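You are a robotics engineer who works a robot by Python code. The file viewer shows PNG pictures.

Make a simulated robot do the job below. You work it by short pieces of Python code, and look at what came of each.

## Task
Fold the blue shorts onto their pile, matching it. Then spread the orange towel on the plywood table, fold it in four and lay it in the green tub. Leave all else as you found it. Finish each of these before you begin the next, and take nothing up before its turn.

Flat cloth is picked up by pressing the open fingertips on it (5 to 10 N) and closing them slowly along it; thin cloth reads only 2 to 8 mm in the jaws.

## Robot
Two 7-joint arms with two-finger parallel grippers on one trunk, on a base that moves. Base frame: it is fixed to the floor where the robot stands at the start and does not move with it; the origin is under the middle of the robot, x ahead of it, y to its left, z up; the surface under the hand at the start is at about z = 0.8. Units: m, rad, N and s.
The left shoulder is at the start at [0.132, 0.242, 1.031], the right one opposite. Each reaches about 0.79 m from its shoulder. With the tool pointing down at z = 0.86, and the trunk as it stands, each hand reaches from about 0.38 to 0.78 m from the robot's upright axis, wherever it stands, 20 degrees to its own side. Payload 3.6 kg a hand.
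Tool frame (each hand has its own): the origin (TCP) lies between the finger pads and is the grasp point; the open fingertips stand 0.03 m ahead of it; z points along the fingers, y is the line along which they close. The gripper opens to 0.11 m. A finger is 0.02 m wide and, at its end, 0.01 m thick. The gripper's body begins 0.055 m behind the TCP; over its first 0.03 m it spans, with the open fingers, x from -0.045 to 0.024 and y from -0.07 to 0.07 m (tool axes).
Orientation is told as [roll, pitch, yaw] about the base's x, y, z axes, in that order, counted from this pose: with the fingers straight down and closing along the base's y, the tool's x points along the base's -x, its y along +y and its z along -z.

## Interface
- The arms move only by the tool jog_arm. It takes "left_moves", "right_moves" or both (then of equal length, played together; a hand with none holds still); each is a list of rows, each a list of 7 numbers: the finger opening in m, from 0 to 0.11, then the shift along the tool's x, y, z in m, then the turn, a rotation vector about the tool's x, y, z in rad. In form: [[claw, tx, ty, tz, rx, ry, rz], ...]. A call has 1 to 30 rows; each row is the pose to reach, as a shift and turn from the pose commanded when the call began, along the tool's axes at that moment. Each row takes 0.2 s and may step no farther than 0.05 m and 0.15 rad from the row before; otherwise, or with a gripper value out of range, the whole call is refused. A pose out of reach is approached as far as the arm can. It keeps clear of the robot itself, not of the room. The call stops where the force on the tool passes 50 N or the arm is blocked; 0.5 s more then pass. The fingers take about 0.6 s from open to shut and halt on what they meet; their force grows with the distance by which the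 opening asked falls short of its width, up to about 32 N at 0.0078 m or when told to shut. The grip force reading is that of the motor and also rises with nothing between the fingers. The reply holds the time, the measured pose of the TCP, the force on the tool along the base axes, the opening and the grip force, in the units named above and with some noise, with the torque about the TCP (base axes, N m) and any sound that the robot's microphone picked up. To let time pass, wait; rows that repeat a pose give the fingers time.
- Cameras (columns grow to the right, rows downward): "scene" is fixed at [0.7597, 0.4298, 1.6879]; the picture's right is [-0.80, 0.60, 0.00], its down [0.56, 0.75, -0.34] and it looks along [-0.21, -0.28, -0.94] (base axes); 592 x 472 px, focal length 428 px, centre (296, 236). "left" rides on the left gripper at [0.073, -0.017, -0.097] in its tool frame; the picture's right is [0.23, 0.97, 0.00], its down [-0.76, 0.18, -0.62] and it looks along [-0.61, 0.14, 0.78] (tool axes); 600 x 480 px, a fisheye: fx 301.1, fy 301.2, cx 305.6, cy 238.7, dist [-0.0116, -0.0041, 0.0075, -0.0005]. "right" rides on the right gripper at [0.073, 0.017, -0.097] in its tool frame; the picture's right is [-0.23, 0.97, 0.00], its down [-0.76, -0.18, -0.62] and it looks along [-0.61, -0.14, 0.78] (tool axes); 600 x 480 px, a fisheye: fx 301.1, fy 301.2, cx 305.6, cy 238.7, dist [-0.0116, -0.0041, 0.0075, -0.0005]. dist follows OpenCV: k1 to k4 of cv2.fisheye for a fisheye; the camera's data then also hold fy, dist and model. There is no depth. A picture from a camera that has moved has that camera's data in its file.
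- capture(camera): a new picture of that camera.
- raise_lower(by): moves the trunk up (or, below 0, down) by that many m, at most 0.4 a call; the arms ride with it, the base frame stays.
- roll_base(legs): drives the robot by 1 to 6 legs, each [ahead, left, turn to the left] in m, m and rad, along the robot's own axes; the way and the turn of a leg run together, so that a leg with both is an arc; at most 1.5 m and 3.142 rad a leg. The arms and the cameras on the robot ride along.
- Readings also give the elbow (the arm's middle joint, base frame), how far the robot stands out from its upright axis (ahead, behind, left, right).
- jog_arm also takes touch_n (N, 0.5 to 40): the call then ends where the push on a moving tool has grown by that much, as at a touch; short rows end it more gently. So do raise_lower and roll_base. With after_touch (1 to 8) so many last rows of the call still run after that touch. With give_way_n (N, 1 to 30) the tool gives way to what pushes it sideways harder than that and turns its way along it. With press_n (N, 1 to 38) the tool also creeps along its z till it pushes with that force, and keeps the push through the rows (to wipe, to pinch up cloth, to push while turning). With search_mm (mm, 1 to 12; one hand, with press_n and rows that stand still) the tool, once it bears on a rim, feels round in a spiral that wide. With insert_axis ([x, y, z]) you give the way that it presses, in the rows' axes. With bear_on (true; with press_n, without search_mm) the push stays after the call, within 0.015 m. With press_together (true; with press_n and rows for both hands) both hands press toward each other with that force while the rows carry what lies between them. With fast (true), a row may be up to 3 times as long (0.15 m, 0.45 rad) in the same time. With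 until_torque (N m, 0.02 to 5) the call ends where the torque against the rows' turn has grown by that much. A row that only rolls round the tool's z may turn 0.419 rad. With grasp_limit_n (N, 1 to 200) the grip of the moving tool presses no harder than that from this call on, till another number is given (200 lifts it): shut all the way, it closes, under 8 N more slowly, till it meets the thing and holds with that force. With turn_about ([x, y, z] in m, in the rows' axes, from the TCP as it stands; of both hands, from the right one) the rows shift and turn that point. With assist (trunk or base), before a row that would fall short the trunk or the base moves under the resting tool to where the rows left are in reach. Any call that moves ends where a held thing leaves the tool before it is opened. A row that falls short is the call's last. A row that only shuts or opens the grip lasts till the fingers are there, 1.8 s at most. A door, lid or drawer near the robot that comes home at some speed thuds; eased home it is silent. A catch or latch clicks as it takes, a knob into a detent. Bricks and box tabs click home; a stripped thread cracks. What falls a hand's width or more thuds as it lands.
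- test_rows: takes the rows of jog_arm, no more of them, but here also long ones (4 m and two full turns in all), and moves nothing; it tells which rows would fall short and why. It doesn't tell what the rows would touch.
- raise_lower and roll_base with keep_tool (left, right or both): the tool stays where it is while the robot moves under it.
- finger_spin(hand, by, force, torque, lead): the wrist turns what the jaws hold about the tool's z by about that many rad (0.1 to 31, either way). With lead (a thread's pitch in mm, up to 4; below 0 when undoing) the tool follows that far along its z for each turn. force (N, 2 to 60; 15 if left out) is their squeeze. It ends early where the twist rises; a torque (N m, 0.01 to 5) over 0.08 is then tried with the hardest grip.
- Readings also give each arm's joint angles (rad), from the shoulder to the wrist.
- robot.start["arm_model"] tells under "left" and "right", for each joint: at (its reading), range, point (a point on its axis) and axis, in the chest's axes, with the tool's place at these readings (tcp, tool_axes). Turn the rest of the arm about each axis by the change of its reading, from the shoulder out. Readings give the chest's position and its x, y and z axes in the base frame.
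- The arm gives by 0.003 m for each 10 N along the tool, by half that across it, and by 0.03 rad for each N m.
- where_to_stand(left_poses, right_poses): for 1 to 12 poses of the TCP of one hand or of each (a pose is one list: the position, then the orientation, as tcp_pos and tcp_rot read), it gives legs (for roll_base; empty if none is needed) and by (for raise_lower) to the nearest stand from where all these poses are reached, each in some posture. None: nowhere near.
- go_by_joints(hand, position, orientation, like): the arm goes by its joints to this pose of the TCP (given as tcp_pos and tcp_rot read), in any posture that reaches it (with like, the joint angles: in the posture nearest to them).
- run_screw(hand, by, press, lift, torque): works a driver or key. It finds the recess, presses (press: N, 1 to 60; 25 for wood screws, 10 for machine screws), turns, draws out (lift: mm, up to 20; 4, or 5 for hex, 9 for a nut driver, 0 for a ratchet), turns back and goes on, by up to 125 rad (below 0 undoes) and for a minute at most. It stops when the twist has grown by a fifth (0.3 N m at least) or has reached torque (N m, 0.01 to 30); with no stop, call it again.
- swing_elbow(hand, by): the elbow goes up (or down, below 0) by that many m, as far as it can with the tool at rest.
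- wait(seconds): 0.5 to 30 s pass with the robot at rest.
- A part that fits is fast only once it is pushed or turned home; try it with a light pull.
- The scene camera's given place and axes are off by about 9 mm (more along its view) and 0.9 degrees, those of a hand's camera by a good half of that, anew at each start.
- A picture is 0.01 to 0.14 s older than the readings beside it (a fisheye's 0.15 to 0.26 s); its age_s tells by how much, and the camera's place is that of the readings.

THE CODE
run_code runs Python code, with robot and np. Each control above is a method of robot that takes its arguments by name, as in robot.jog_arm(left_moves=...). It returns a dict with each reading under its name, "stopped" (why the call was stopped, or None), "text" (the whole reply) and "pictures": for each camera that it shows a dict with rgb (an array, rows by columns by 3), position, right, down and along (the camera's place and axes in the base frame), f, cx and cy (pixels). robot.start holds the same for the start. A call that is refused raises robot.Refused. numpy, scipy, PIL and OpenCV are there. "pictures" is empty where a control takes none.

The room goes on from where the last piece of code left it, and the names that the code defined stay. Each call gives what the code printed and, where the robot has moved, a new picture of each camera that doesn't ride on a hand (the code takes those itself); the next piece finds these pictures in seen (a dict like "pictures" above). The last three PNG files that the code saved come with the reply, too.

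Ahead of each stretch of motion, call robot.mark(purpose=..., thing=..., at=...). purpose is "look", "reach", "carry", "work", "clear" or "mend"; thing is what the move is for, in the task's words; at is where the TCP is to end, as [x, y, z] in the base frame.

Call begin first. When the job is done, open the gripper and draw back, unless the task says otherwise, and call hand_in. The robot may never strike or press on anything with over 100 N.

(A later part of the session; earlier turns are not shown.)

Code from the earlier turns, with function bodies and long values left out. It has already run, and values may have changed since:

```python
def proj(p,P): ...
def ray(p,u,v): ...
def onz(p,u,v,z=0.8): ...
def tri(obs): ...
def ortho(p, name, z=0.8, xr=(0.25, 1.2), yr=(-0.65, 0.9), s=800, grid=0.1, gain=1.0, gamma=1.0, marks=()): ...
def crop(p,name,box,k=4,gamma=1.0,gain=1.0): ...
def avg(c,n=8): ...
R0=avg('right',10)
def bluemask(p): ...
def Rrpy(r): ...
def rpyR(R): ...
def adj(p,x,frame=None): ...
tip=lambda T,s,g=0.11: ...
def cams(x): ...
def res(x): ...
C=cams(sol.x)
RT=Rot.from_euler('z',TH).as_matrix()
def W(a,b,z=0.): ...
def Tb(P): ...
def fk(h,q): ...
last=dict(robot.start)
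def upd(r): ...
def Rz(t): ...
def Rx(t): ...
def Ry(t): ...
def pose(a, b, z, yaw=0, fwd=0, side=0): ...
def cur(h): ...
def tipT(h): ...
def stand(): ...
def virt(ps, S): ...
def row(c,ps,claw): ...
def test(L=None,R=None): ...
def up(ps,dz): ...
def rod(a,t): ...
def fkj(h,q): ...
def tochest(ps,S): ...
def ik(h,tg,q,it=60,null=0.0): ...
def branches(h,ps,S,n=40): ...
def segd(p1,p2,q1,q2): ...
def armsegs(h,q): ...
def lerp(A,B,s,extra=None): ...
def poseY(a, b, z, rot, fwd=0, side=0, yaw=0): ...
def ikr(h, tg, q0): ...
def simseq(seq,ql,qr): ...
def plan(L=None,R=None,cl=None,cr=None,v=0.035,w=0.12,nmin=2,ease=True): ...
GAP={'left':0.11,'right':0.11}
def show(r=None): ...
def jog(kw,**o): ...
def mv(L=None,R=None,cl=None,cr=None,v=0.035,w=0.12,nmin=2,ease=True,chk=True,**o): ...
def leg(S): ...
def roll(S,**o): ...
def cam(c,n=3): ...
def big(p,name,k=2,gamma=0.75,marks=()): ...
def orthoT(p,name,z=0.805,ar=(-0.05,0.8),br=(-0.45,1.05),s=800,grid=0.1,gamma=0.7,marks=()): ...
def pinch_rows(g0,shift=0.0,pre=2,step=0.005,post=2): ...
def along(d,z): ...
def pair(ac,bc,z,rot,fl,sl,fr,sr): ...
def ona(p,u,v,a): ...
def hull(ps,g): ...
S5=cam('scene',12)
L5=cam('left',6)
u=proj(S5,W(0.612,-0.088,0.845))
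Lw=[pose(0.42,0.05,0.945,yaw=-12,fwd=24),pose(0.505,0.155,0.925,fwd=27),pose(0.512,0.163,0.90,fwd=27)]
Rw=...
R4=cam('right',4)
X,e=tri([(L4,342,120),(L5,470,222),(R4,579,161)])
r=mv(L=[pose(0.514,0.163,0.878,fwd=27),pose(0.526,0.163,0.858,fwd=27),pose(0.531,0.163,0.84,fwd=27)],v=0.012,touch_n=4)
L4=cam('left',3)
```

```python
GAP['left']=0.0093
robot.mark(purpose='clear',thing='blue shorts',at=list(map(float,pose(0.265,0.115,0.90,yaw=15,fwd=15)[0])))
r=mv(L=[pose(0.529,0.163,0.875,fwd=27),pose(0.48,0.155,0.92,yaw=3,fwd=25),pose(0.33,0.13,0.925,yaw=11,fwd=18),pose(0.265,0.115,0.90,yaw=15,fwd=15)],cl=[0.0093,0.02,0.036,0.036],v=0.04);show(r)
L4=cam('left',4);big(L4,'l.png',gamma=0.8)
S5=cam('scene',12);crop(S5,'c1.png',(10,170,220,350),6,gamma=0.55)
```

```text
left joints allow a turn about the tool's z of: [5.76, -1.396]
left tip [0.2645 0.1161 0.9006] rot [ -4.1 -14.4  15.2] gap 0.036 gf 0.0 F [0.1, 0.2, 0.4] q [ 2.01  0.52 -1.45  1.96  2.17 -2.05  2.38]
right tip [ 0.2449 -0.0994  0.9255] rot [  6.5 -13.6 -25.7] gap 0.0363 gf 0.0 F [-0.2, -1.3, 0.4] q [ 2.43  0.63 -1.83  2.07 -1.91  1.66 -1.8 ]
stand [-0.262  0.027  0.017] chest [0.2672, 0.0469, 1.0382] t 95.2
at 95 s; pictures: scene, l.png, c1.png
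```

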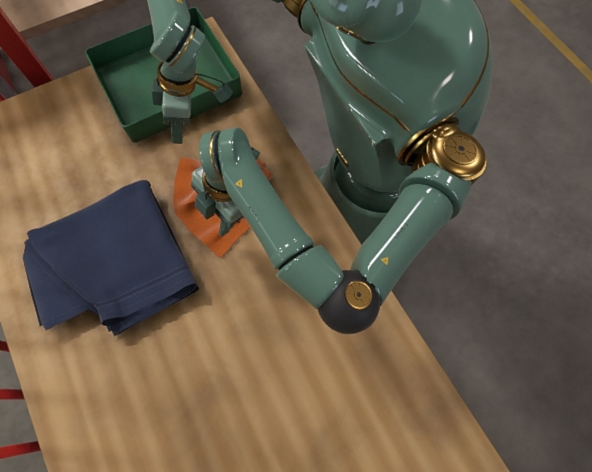

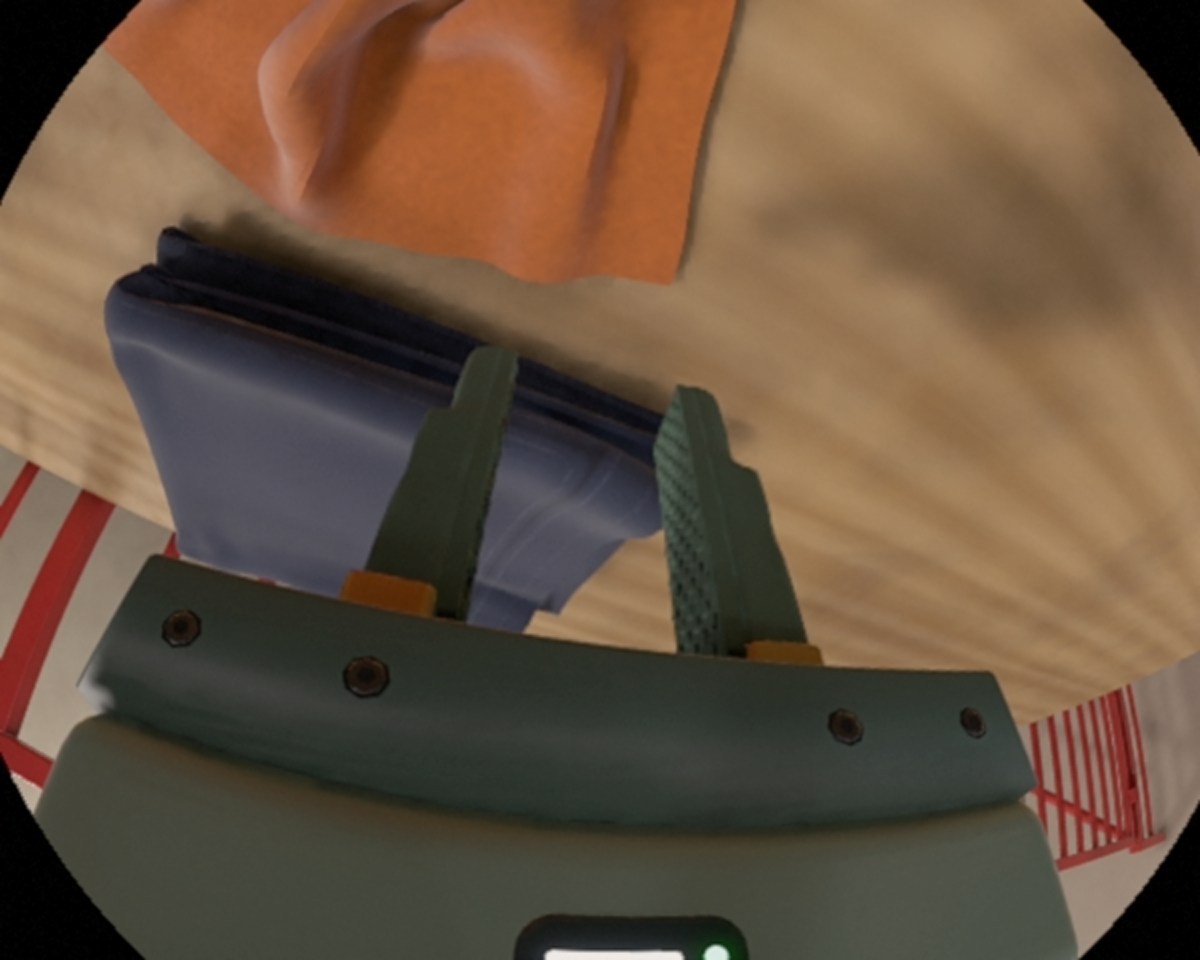

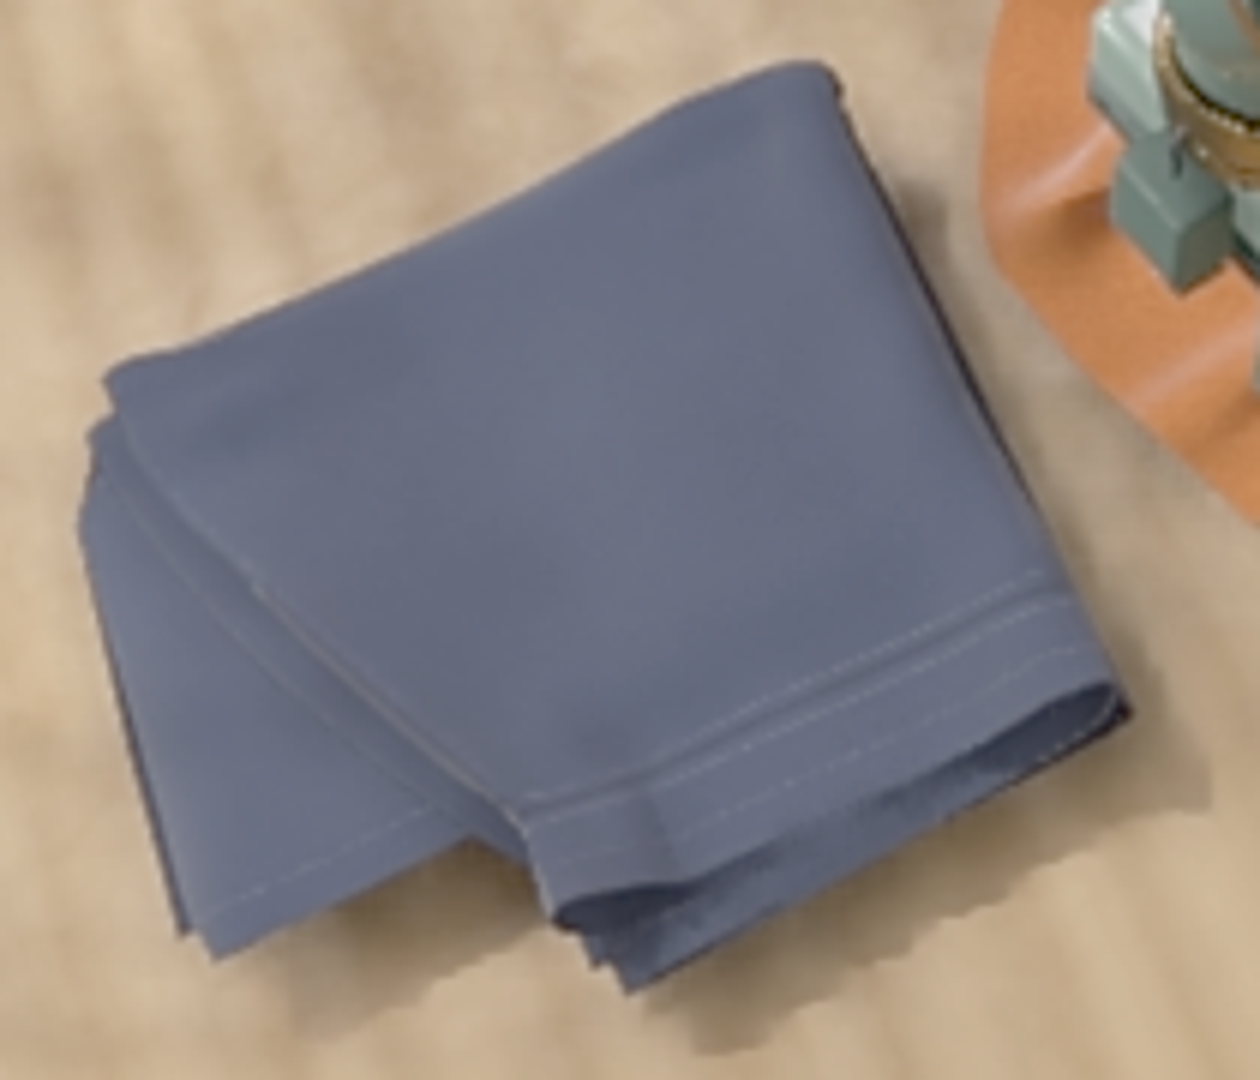

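```python
R5=cam('right',6);L5=cam('left',6)
kwo=dict(z=0.806,ar=(0.15,0.37),br=(-0.17,0.19),s=3000,grid=0.02,gamma=0.8)
orthoT(R5,'o_r.png',**kwo);orthoT(L5,'o_l.png',**kwo);orthoT(C['S'],'o_s.png',**kwo)
for nm,o in [('B',[(R5,271.5,128.5),(C['S'],180.8,157.8),(C['R'],270.3,284.2)]),('A',[(L5,336,142),(C['S'],219.8,257.8)])]:
    X,e=tri(o);print(nm,Tb(X).round(4),e)
```

```text
B [ 0.2583 -0.1238  0.8076] [array([-1. ,  0.3]), array([0.1, 0.2]), array([0.3, 0.3])]
A [0.2829 0.143  0.8031] [array([-3. ,  1.1]), array([1.1, 0.3])]
at 95 s; pictures: o_r.png, o_l.png, o_s.png
```

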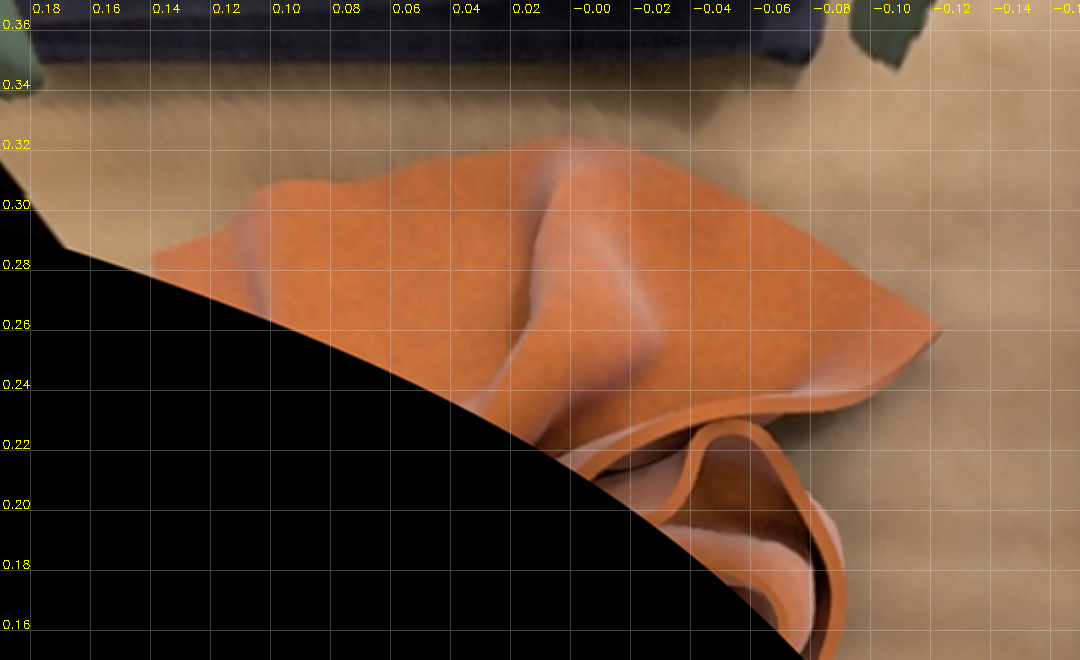

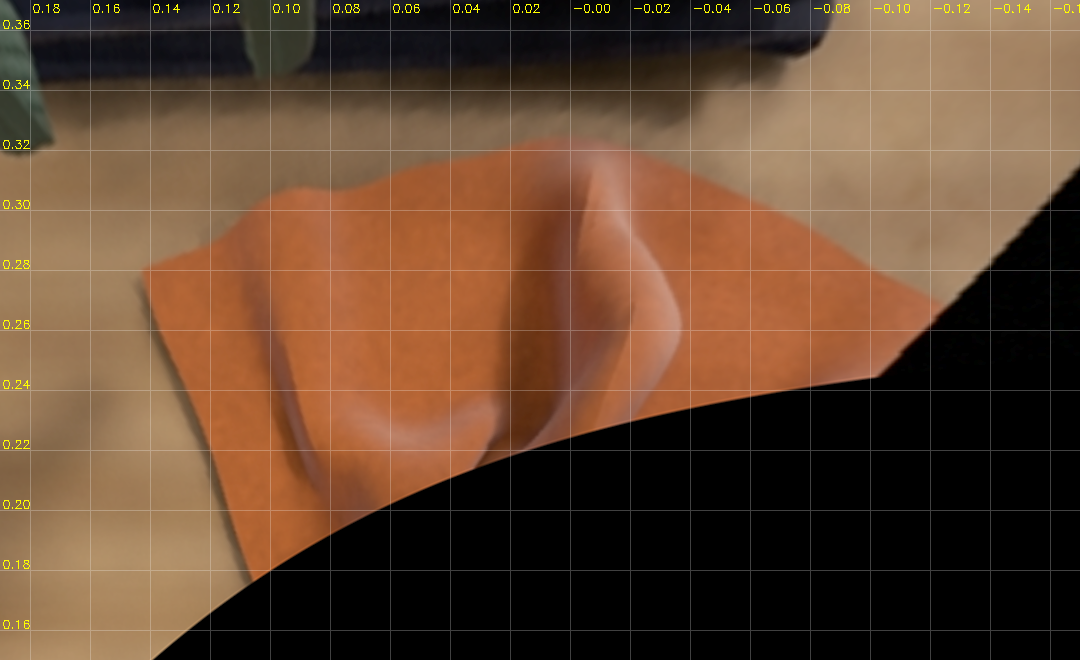

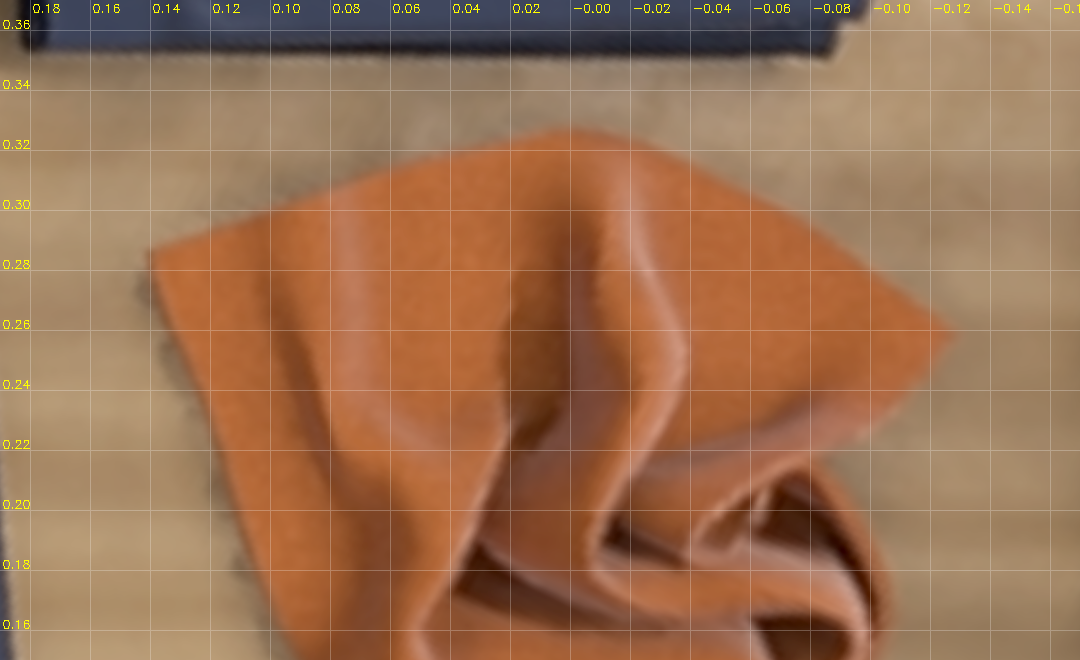

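```python
gA=lambda z: poseY(0.270,0.1075,z,17,fwd=10);gB=lambda z: poseY(0.261,-0.089,z,-34,fwd=10)
robot.mark(purpose='reach',thing='orange towel',at=list(map(float,gA(0.804)[0])))
r=mv(L=[gA(0.86),gA(0.817)],R=[gB(0.875),gB(0.817)],v=0.03);show(r)
R4=cam('right',2);big(R4,'r.png',gamma=0.8)
L4=cam('left',2);big(L4,'l.png',gamma=0.8)
```

```text
left joints allow a turn about the tool's z of: [5.76, -0.698]|right joints allow a turn about the tool's z of: [5.061, -1.396]
left tip [0.2699 0.1073 0.817 ] rot [ 0.  -9.9 17. ] gap 0.036 gf 0.0 F [0.1, 0.1, 0.4] q [ 1.85  0.44 -1.52  1.86  2.04 -2.    2.37]
right tip [ 0.2613 -0.0891  0.8169] rot [  0.1 -10.3 -34. ] gap 0.0363 gf 0.1 F [0.0, -0.9, 0.3] q [ 2.21  0.48 -1.95  1.93 -2.02  1.6  -1.61]
stand [-0.262  0.027  0.017] chest [0.2671, 0.0468, 1.0384] t 96.9
at 97 s; pictures: scene, r.png, l.png
```

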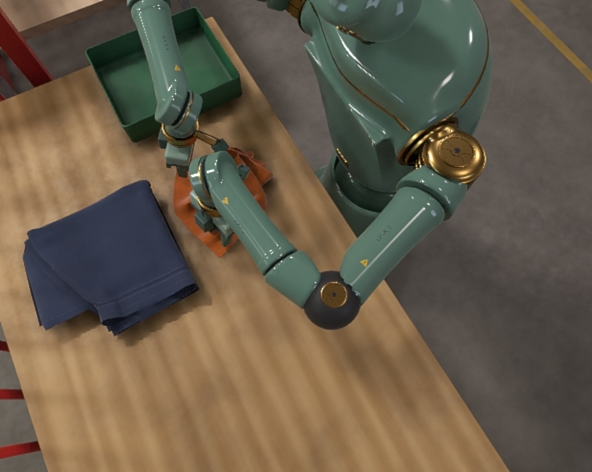

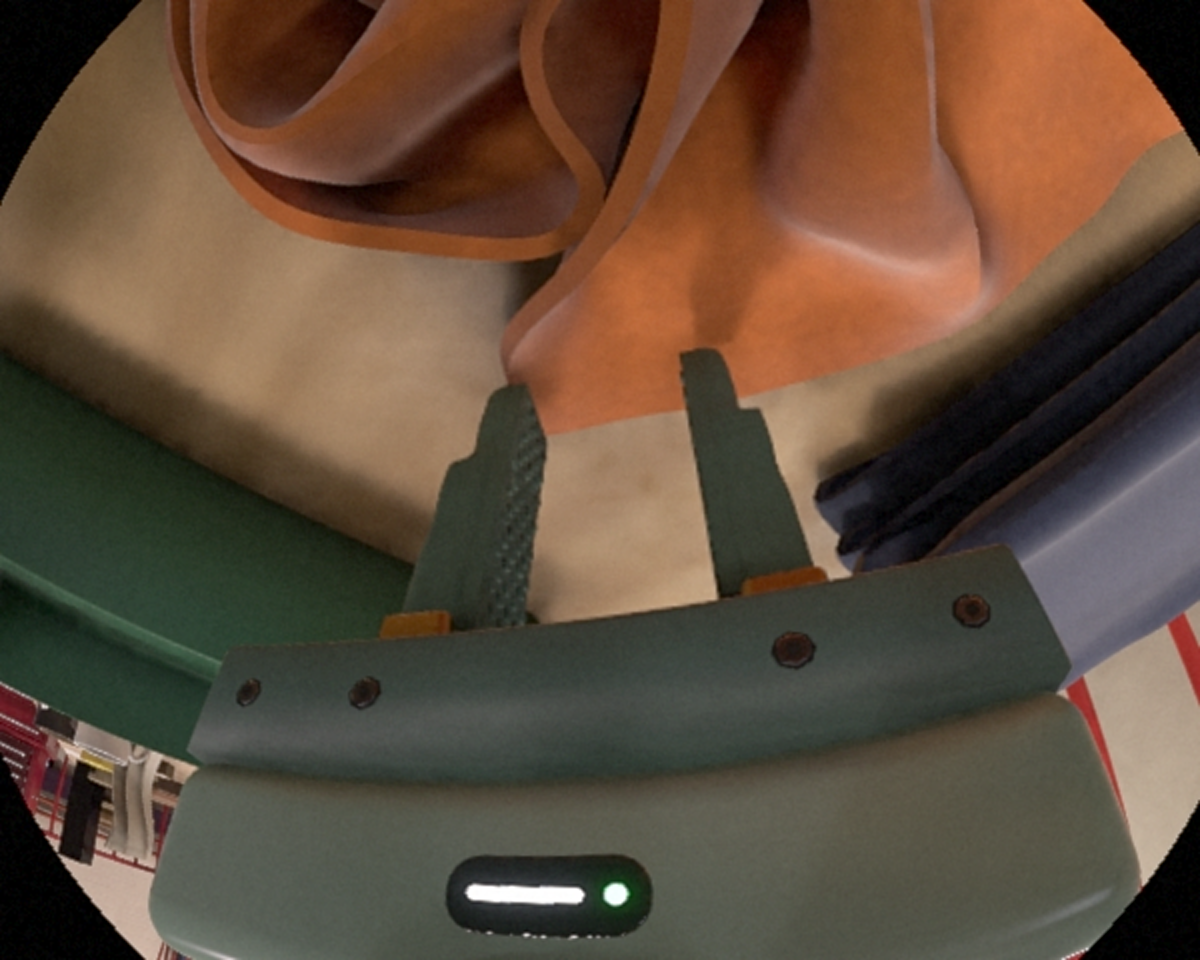

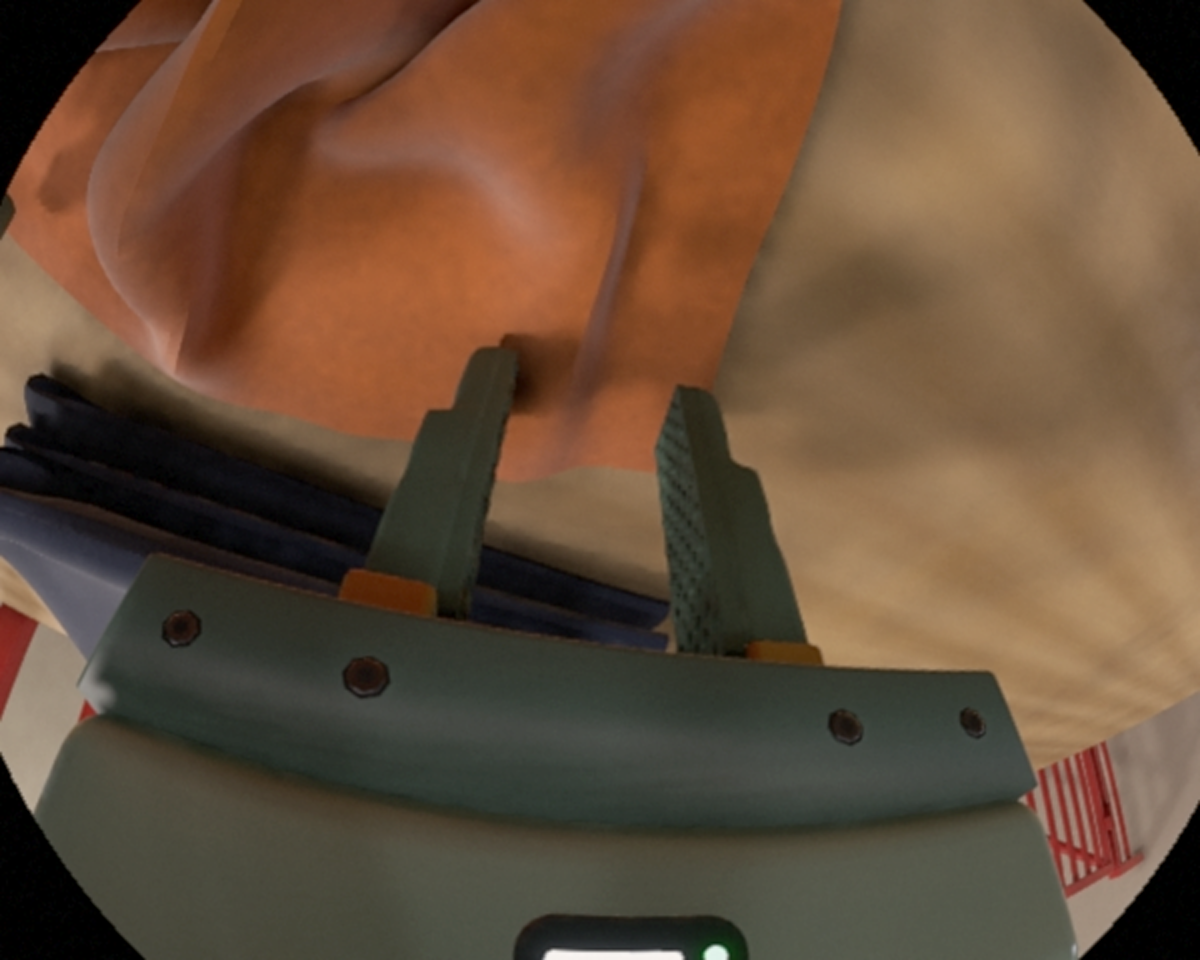

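```python
zl=[[0.036,0.001,-0.002,0.003,0,0,0]]*7;zr=[[0.036,0,0.005,0.003,0,0,0]]*7
r=jog(dict(left_moves=zl,right_moves=zr),press_n=7,bear_on=True);show(r)
if min(last['left_ft_force'][2],last['right_ft_force'][2])>3:
    gs=(0.036,0.030,0.024,0.018,0.012,0.0)
    zl=[[g,0,-0.009*min(1,i/4),0,0,0,0] for i,g in enumerate(gs)];zr=[[g,0,0.009*min(1,i/4),0,0,0,0] for i,g in enumerate(gs)]
    r=jog(dict(left_moves=zl,right_moves=zr),press_n=7);show(r)
R4=cam('right',2);big(R4,'r.png',gamma=0.8)
L4=cam('left',2);big(L4,'l.png',gamma=0.8)
```

```text
left joints allow a turn about the tool's z of: [5.76, -0.698]|right joints allow a turn about the tool's z of: [5.061, -1.396]
left tip [0.2714 0.1056 0.8065] rot [ -0.1 -10.   17.1] gap 0.036 gf 0.1 F [0.1, 0.7, 8.8] q [ 1.82  0.44 -1.52  1.85  2.   -1.99  2.36]
right tip [ 0.2656 -0.0862  0.8027] rot [  0.1 -10.2 -34. ] gap 0.0363 gf 0.4 F [-0.9, -0.7, 4.7] q [ 2.18  0.46 -1.96  1.9  -2.04  1.57 -1.6 ]
stand [-0.262  0.027  0.017] chest [0.2659, 0.0471, 1.0387] t 98.5
left joints allow a turn about the tool's z of: [5.76, -0.698]|right joints allow a turn about the tool's z of: [5.061, -1.396]
left tip [0.2744 0.0972 0.8065] rot [  0.2 -10.   16.9] gap 0.0047 gf 32.0 F [0.1, 0.8, 7.1] q [ 1.83  0.4  -1.53  1.82  2.01 -1.99  2.36]
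right tip [ 0.2709 -0.0795  0.8022] rot [  0.2 -10.  -34. ] gap 0.0043 gf 31.5 F [-1.5, -2.0, 8.1] q [ 2.17  0.44 -1.95  1.87 -2.02  1.57 -1.61]
stand [-0.262  0.027  0.017] chest [0.266, 0.047, 1.0386] t 100.5
at 101 s; pictures: scene, r.png, l.png
```

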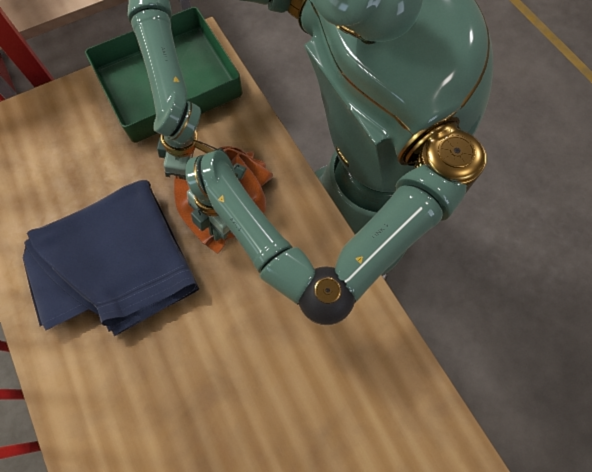

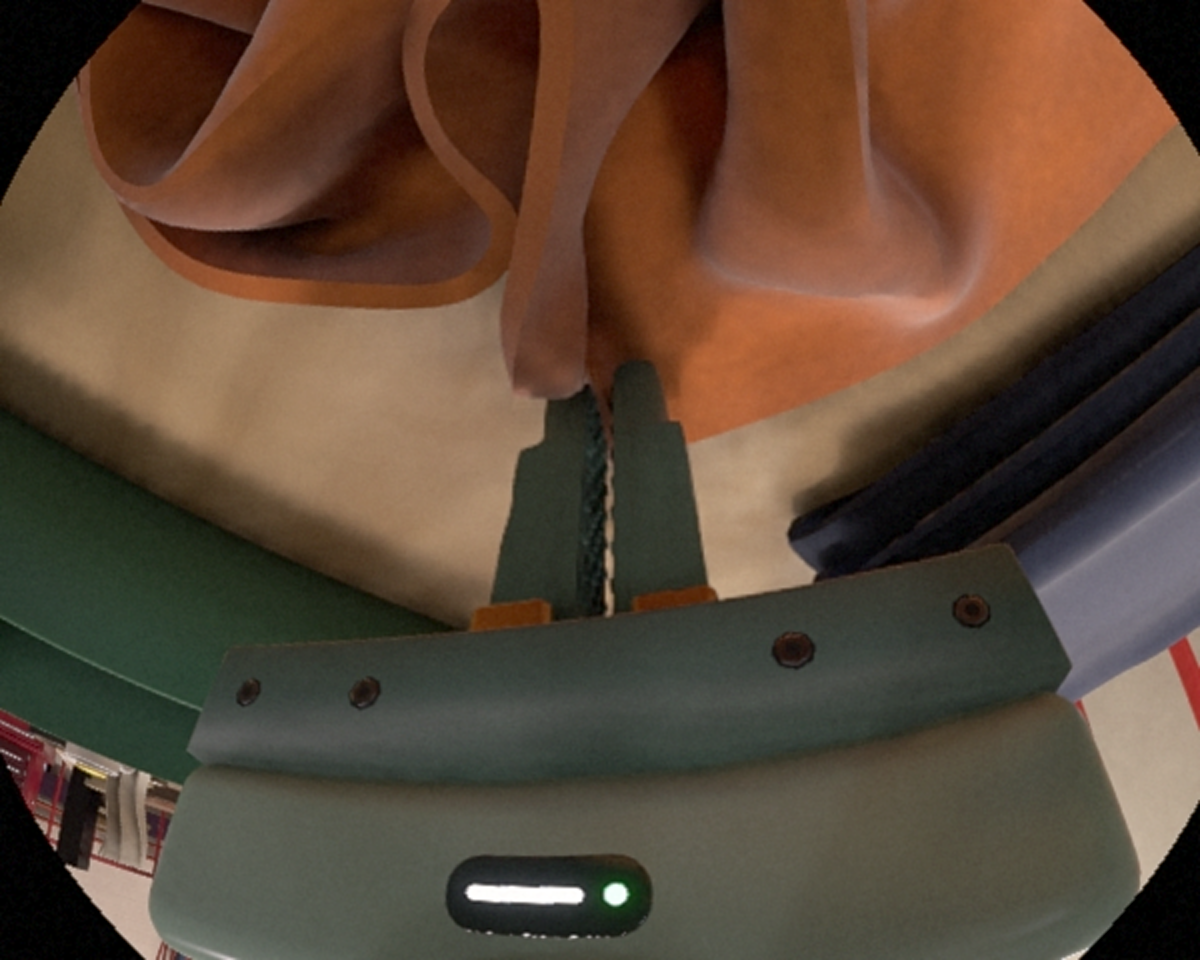

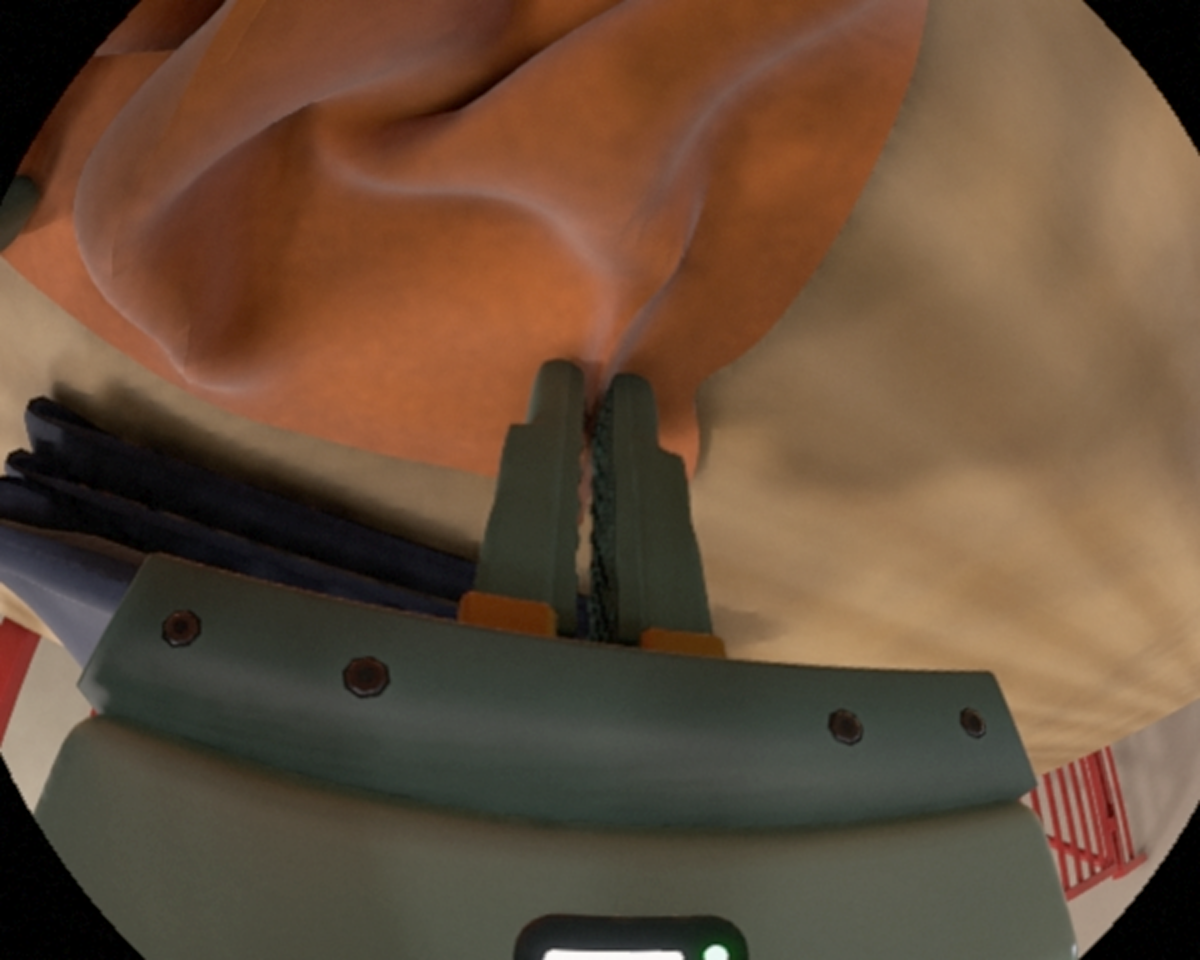

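```python
def tp(a,b,z,d,f,yl=0,yr=0): return poseY(a,b+d/2,z,yl,fwd=f),poseY(a,b-d/2,z,yr,fwd=f)
seq=[tp(0.268,0.009,0.86,0.18,12,12,-24),tp(0.25,0.012,0.96,0.187,22,3,-6),tp(0.225,0.018,1.08,0.189,35),tp(0.20,0.025,1.22,0.189,48)]
robot.mark(purpose='work',thing='orange towel',at=list(map(float,seq[-1][0][0])))
r=mv(L=[s[0] for s in seq],R=[s[1] for s in seq],v=0.035);show(r)
R4=cam('right',2);big(R4,'r.png',gamma=0.8)
L4=cam('left',2);big(L4,'l.png',gamma=0.8)
```

```text
left joints allow a turn about the tool's z of: [5.585, -0.873]|right joints allow a turn about the tool's z of: [5.934, -0.524]
left tip [0.2019 0.1212 1.2173] rot [ -0.5 -47.7   0.4] gap 0.0043 gf 32.1 F [-0.3, -0.2, -0.2] q [ 2.74  0.48 -1.28  1.87  2.55 -2.34  2.28]
right tip [ 0.2013 -0.0679  1.2168] rot [ -0.3 -48.1   0. ] gap 0.004 gf 31.8 F [0.1, -2.1, 0.4] q [ 2.84  0.5  -1.4   1.88 -2.17  2.19 -2.51]
stand [-0.262  0.027  0.017] chest [0.2672, 0.0469, 1.0382] t 103.9
at 105 s; pictures: scene, r.png, l.png
```

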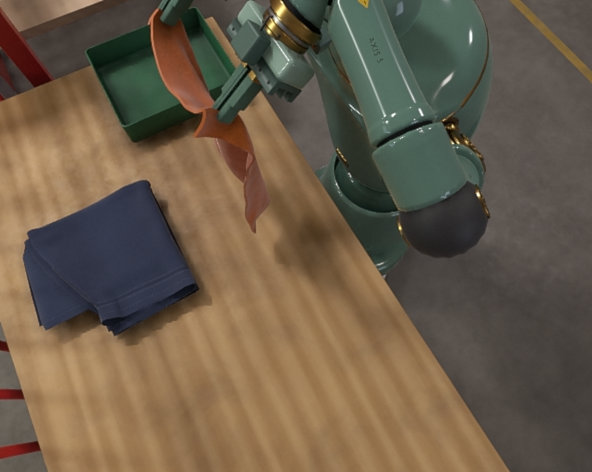

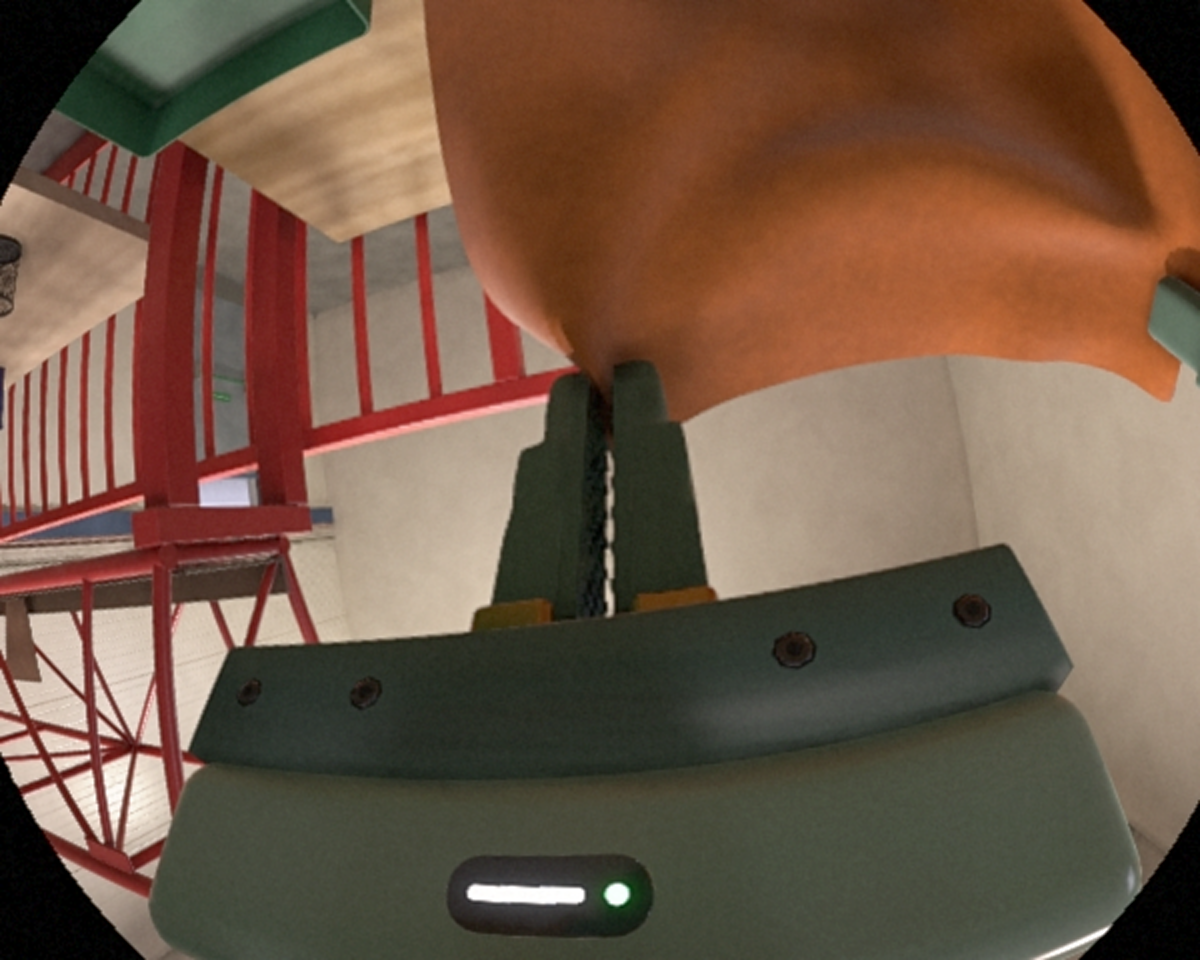

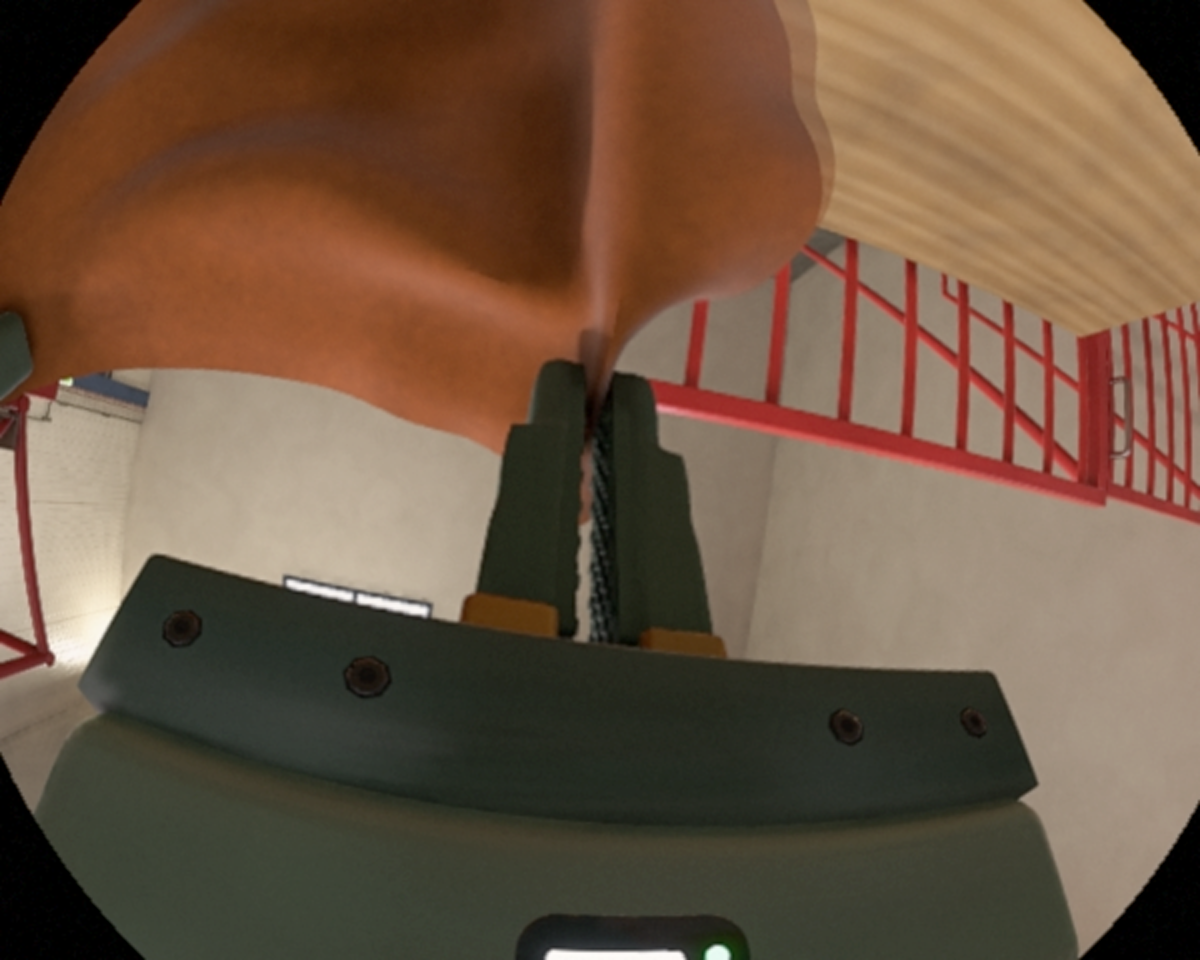

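```python
S5=cam('scene',8);crop(S5,'c1.png',(130,0,330,280),4,gamma=0.7)
def onb(p,u,v,b):
    d=RT.T@ray(p,u,v);o=Tb(p['position']);return o+d*(b-o[1])/d[1]
for b in (0.15,0.17,0.19): print(onb(S5,254,232,b).round(3))
for z in (0.8,0.85,0.9,0.95): print(Tb(onz(S5,254,232,z)).round(3))
print(Tb(S5['position']))
```

```text
[0.2   0.15  0.871]
[0.205 0.17  0.923]
[0.21  0.19  0.975]
[0.192 0.123 0.8  ]
[0.197 0.142 0.85 ]
[0.202 0.161 0.9  ]
[0.207 0.18  0.95 ]
[0.28056947 0.46385738 1.68813414]
at 110 s; pictures: c1.png
```

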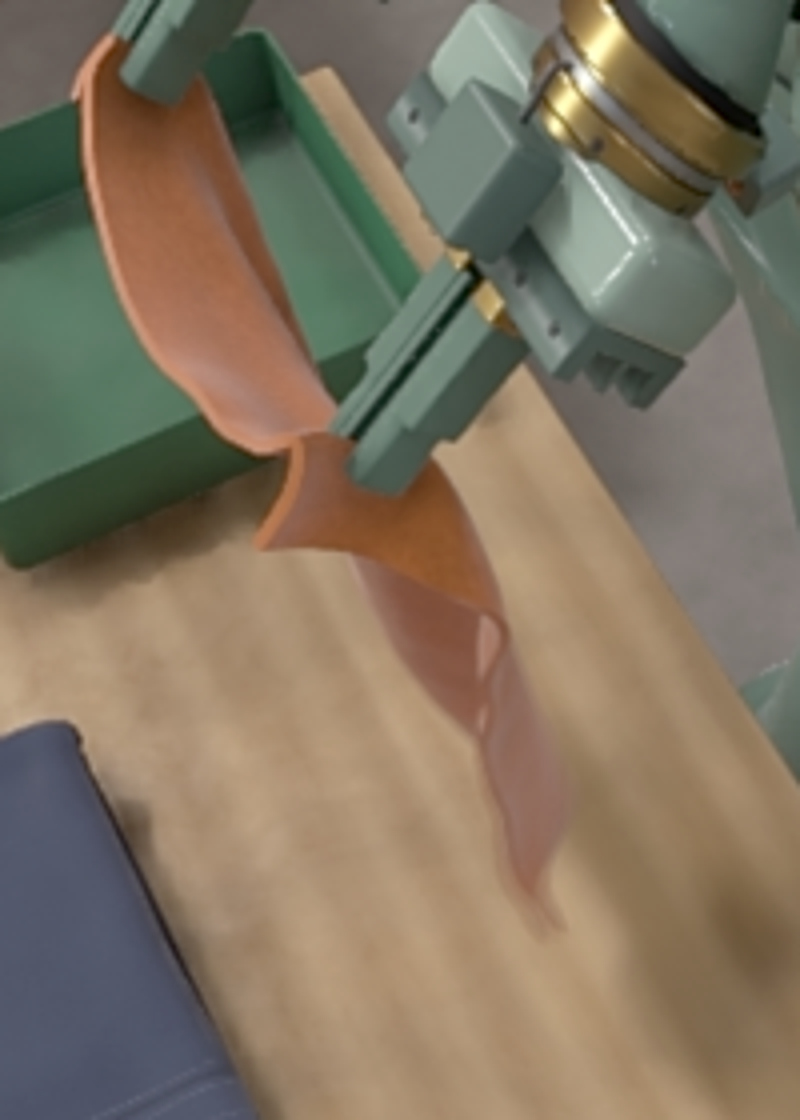

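```python
ST=(-0.28,0.385,0)
for a0,f0 in [(0.09,30),(0.11,35),(0.11,25),(0.13,35),(0.13,45)]:
    seq=[tp(a0+0.01,0.385,1.15,0.195,f0+5),tp(a0,0.385,1.11,0.195,f0),tp(a0+0.06,0.385,1.045,0.195,f0-3),tp(a0+0.18,0.385,0.92,0.195,22),tp(a0+0.28,0.385,0.84,0.195,16),tp(a0+0.31,0.385,0.815,0.195,14)]
    print(a0,f0,test([virt(s[0],ST) for s in seq],[virt(s[1],ST) for s in seq])[:330])
```

```text
0.09 30 left hand would fall short: row 1, 2 (row 1: the arm would meet the robot's body; short by 0.018 m and 0.035 rad; another posture of the arm reaches the last pose; with assist the robot looks for a place from which the rows are in reach)
0.11 35 every row is in reach
0.11 25 every row is in reach
0.13 35 every row is in reach
0.13 45 every row is in reach
at 112 s; pictures: scene
```

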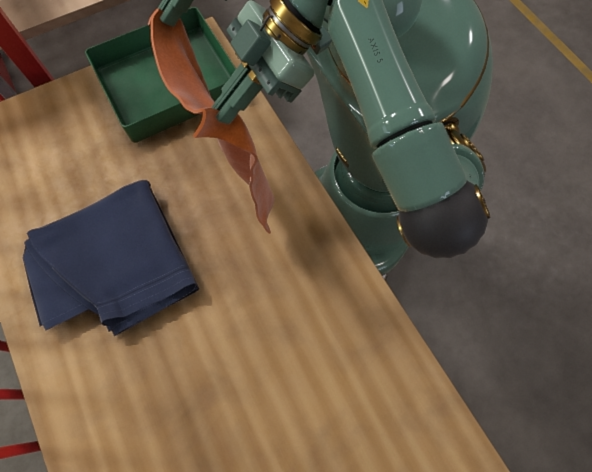

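```python
robot.mark(purpose='work',thing='orange towel',at=list(map(float,tp(0.445,0.385,0.815,0.196,14)[0][0])))
r=roll(ST);show(r)
bc=0.385
seq=[tp(0.135,bc,1.17,0.196,40),tp(0.115,bc,1.13,0.197,35),tp(0.155,bc,1.085,0.197,32),tp(0.265,bc,0.945,0.197,24),tp(0.385,bc,0.848,0.197,16),tp(0.445,bc,0.817,0.197,13)]
r=mv(L=[s[0] for s in seq],R=[s[1] for s in seq],v=0.032);show(r)
R4=cam('right',2);big(R4,'r.png',gamma=0.8)
L4=cam('left',2);big(L4,'l.png',gamma=0.8)
```

```text
left tip [0.1823 0.4796 1.2169] rot [ -0.5 -47.6   0.6] gap 0.0043 gf 32.2 F [-0.1, -0.1, -0.2] q [ 2.74  0.48 -1.28  1.87  2.55 -2.34  2.28]
right tip [0.1822 0.2902 1.217 ] rot [ -0.3 -48.1   0.1] gap 0.004 gf 31.7 F [-0.1, -2.4, 0.4] q [ 2.84  0.5  -1.4   1.88 -2.17  2.19 -2.51]
stand [-0.284  0.381  0.361] chest [0.2961, 0.403, 1.038] t 114.5
left joints allow a turn about the tool's z of: [4.189, -1.745]|right joints allow a turn about the tool's z of: [6.109, -0.175]
left tip [0.4455 0.4833 0.8166] rot [  0.  -13.1   0.1] gap 0.0043 gf 32.2 F [-0.3, -0.2, 0.0] q [ 1.75  0.15 -1.25  0.89  1.72 -1.86  1.28]
right tip [0.4453 0.2866 0.8166] rot [ -0.1 -13.    0.1] gap 0.004 gf 32.1 F [-0.1, -1.6, 0.3] q [ 1.92  0.18 -1.66  0.91 -2.13  1.63 -2.88]
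stand [-0.284  0.381  0.361] chest [0.2965, 0.403, 1.0375] t 119.3
at 120 s; pictures: scene, r.png, l.png
```

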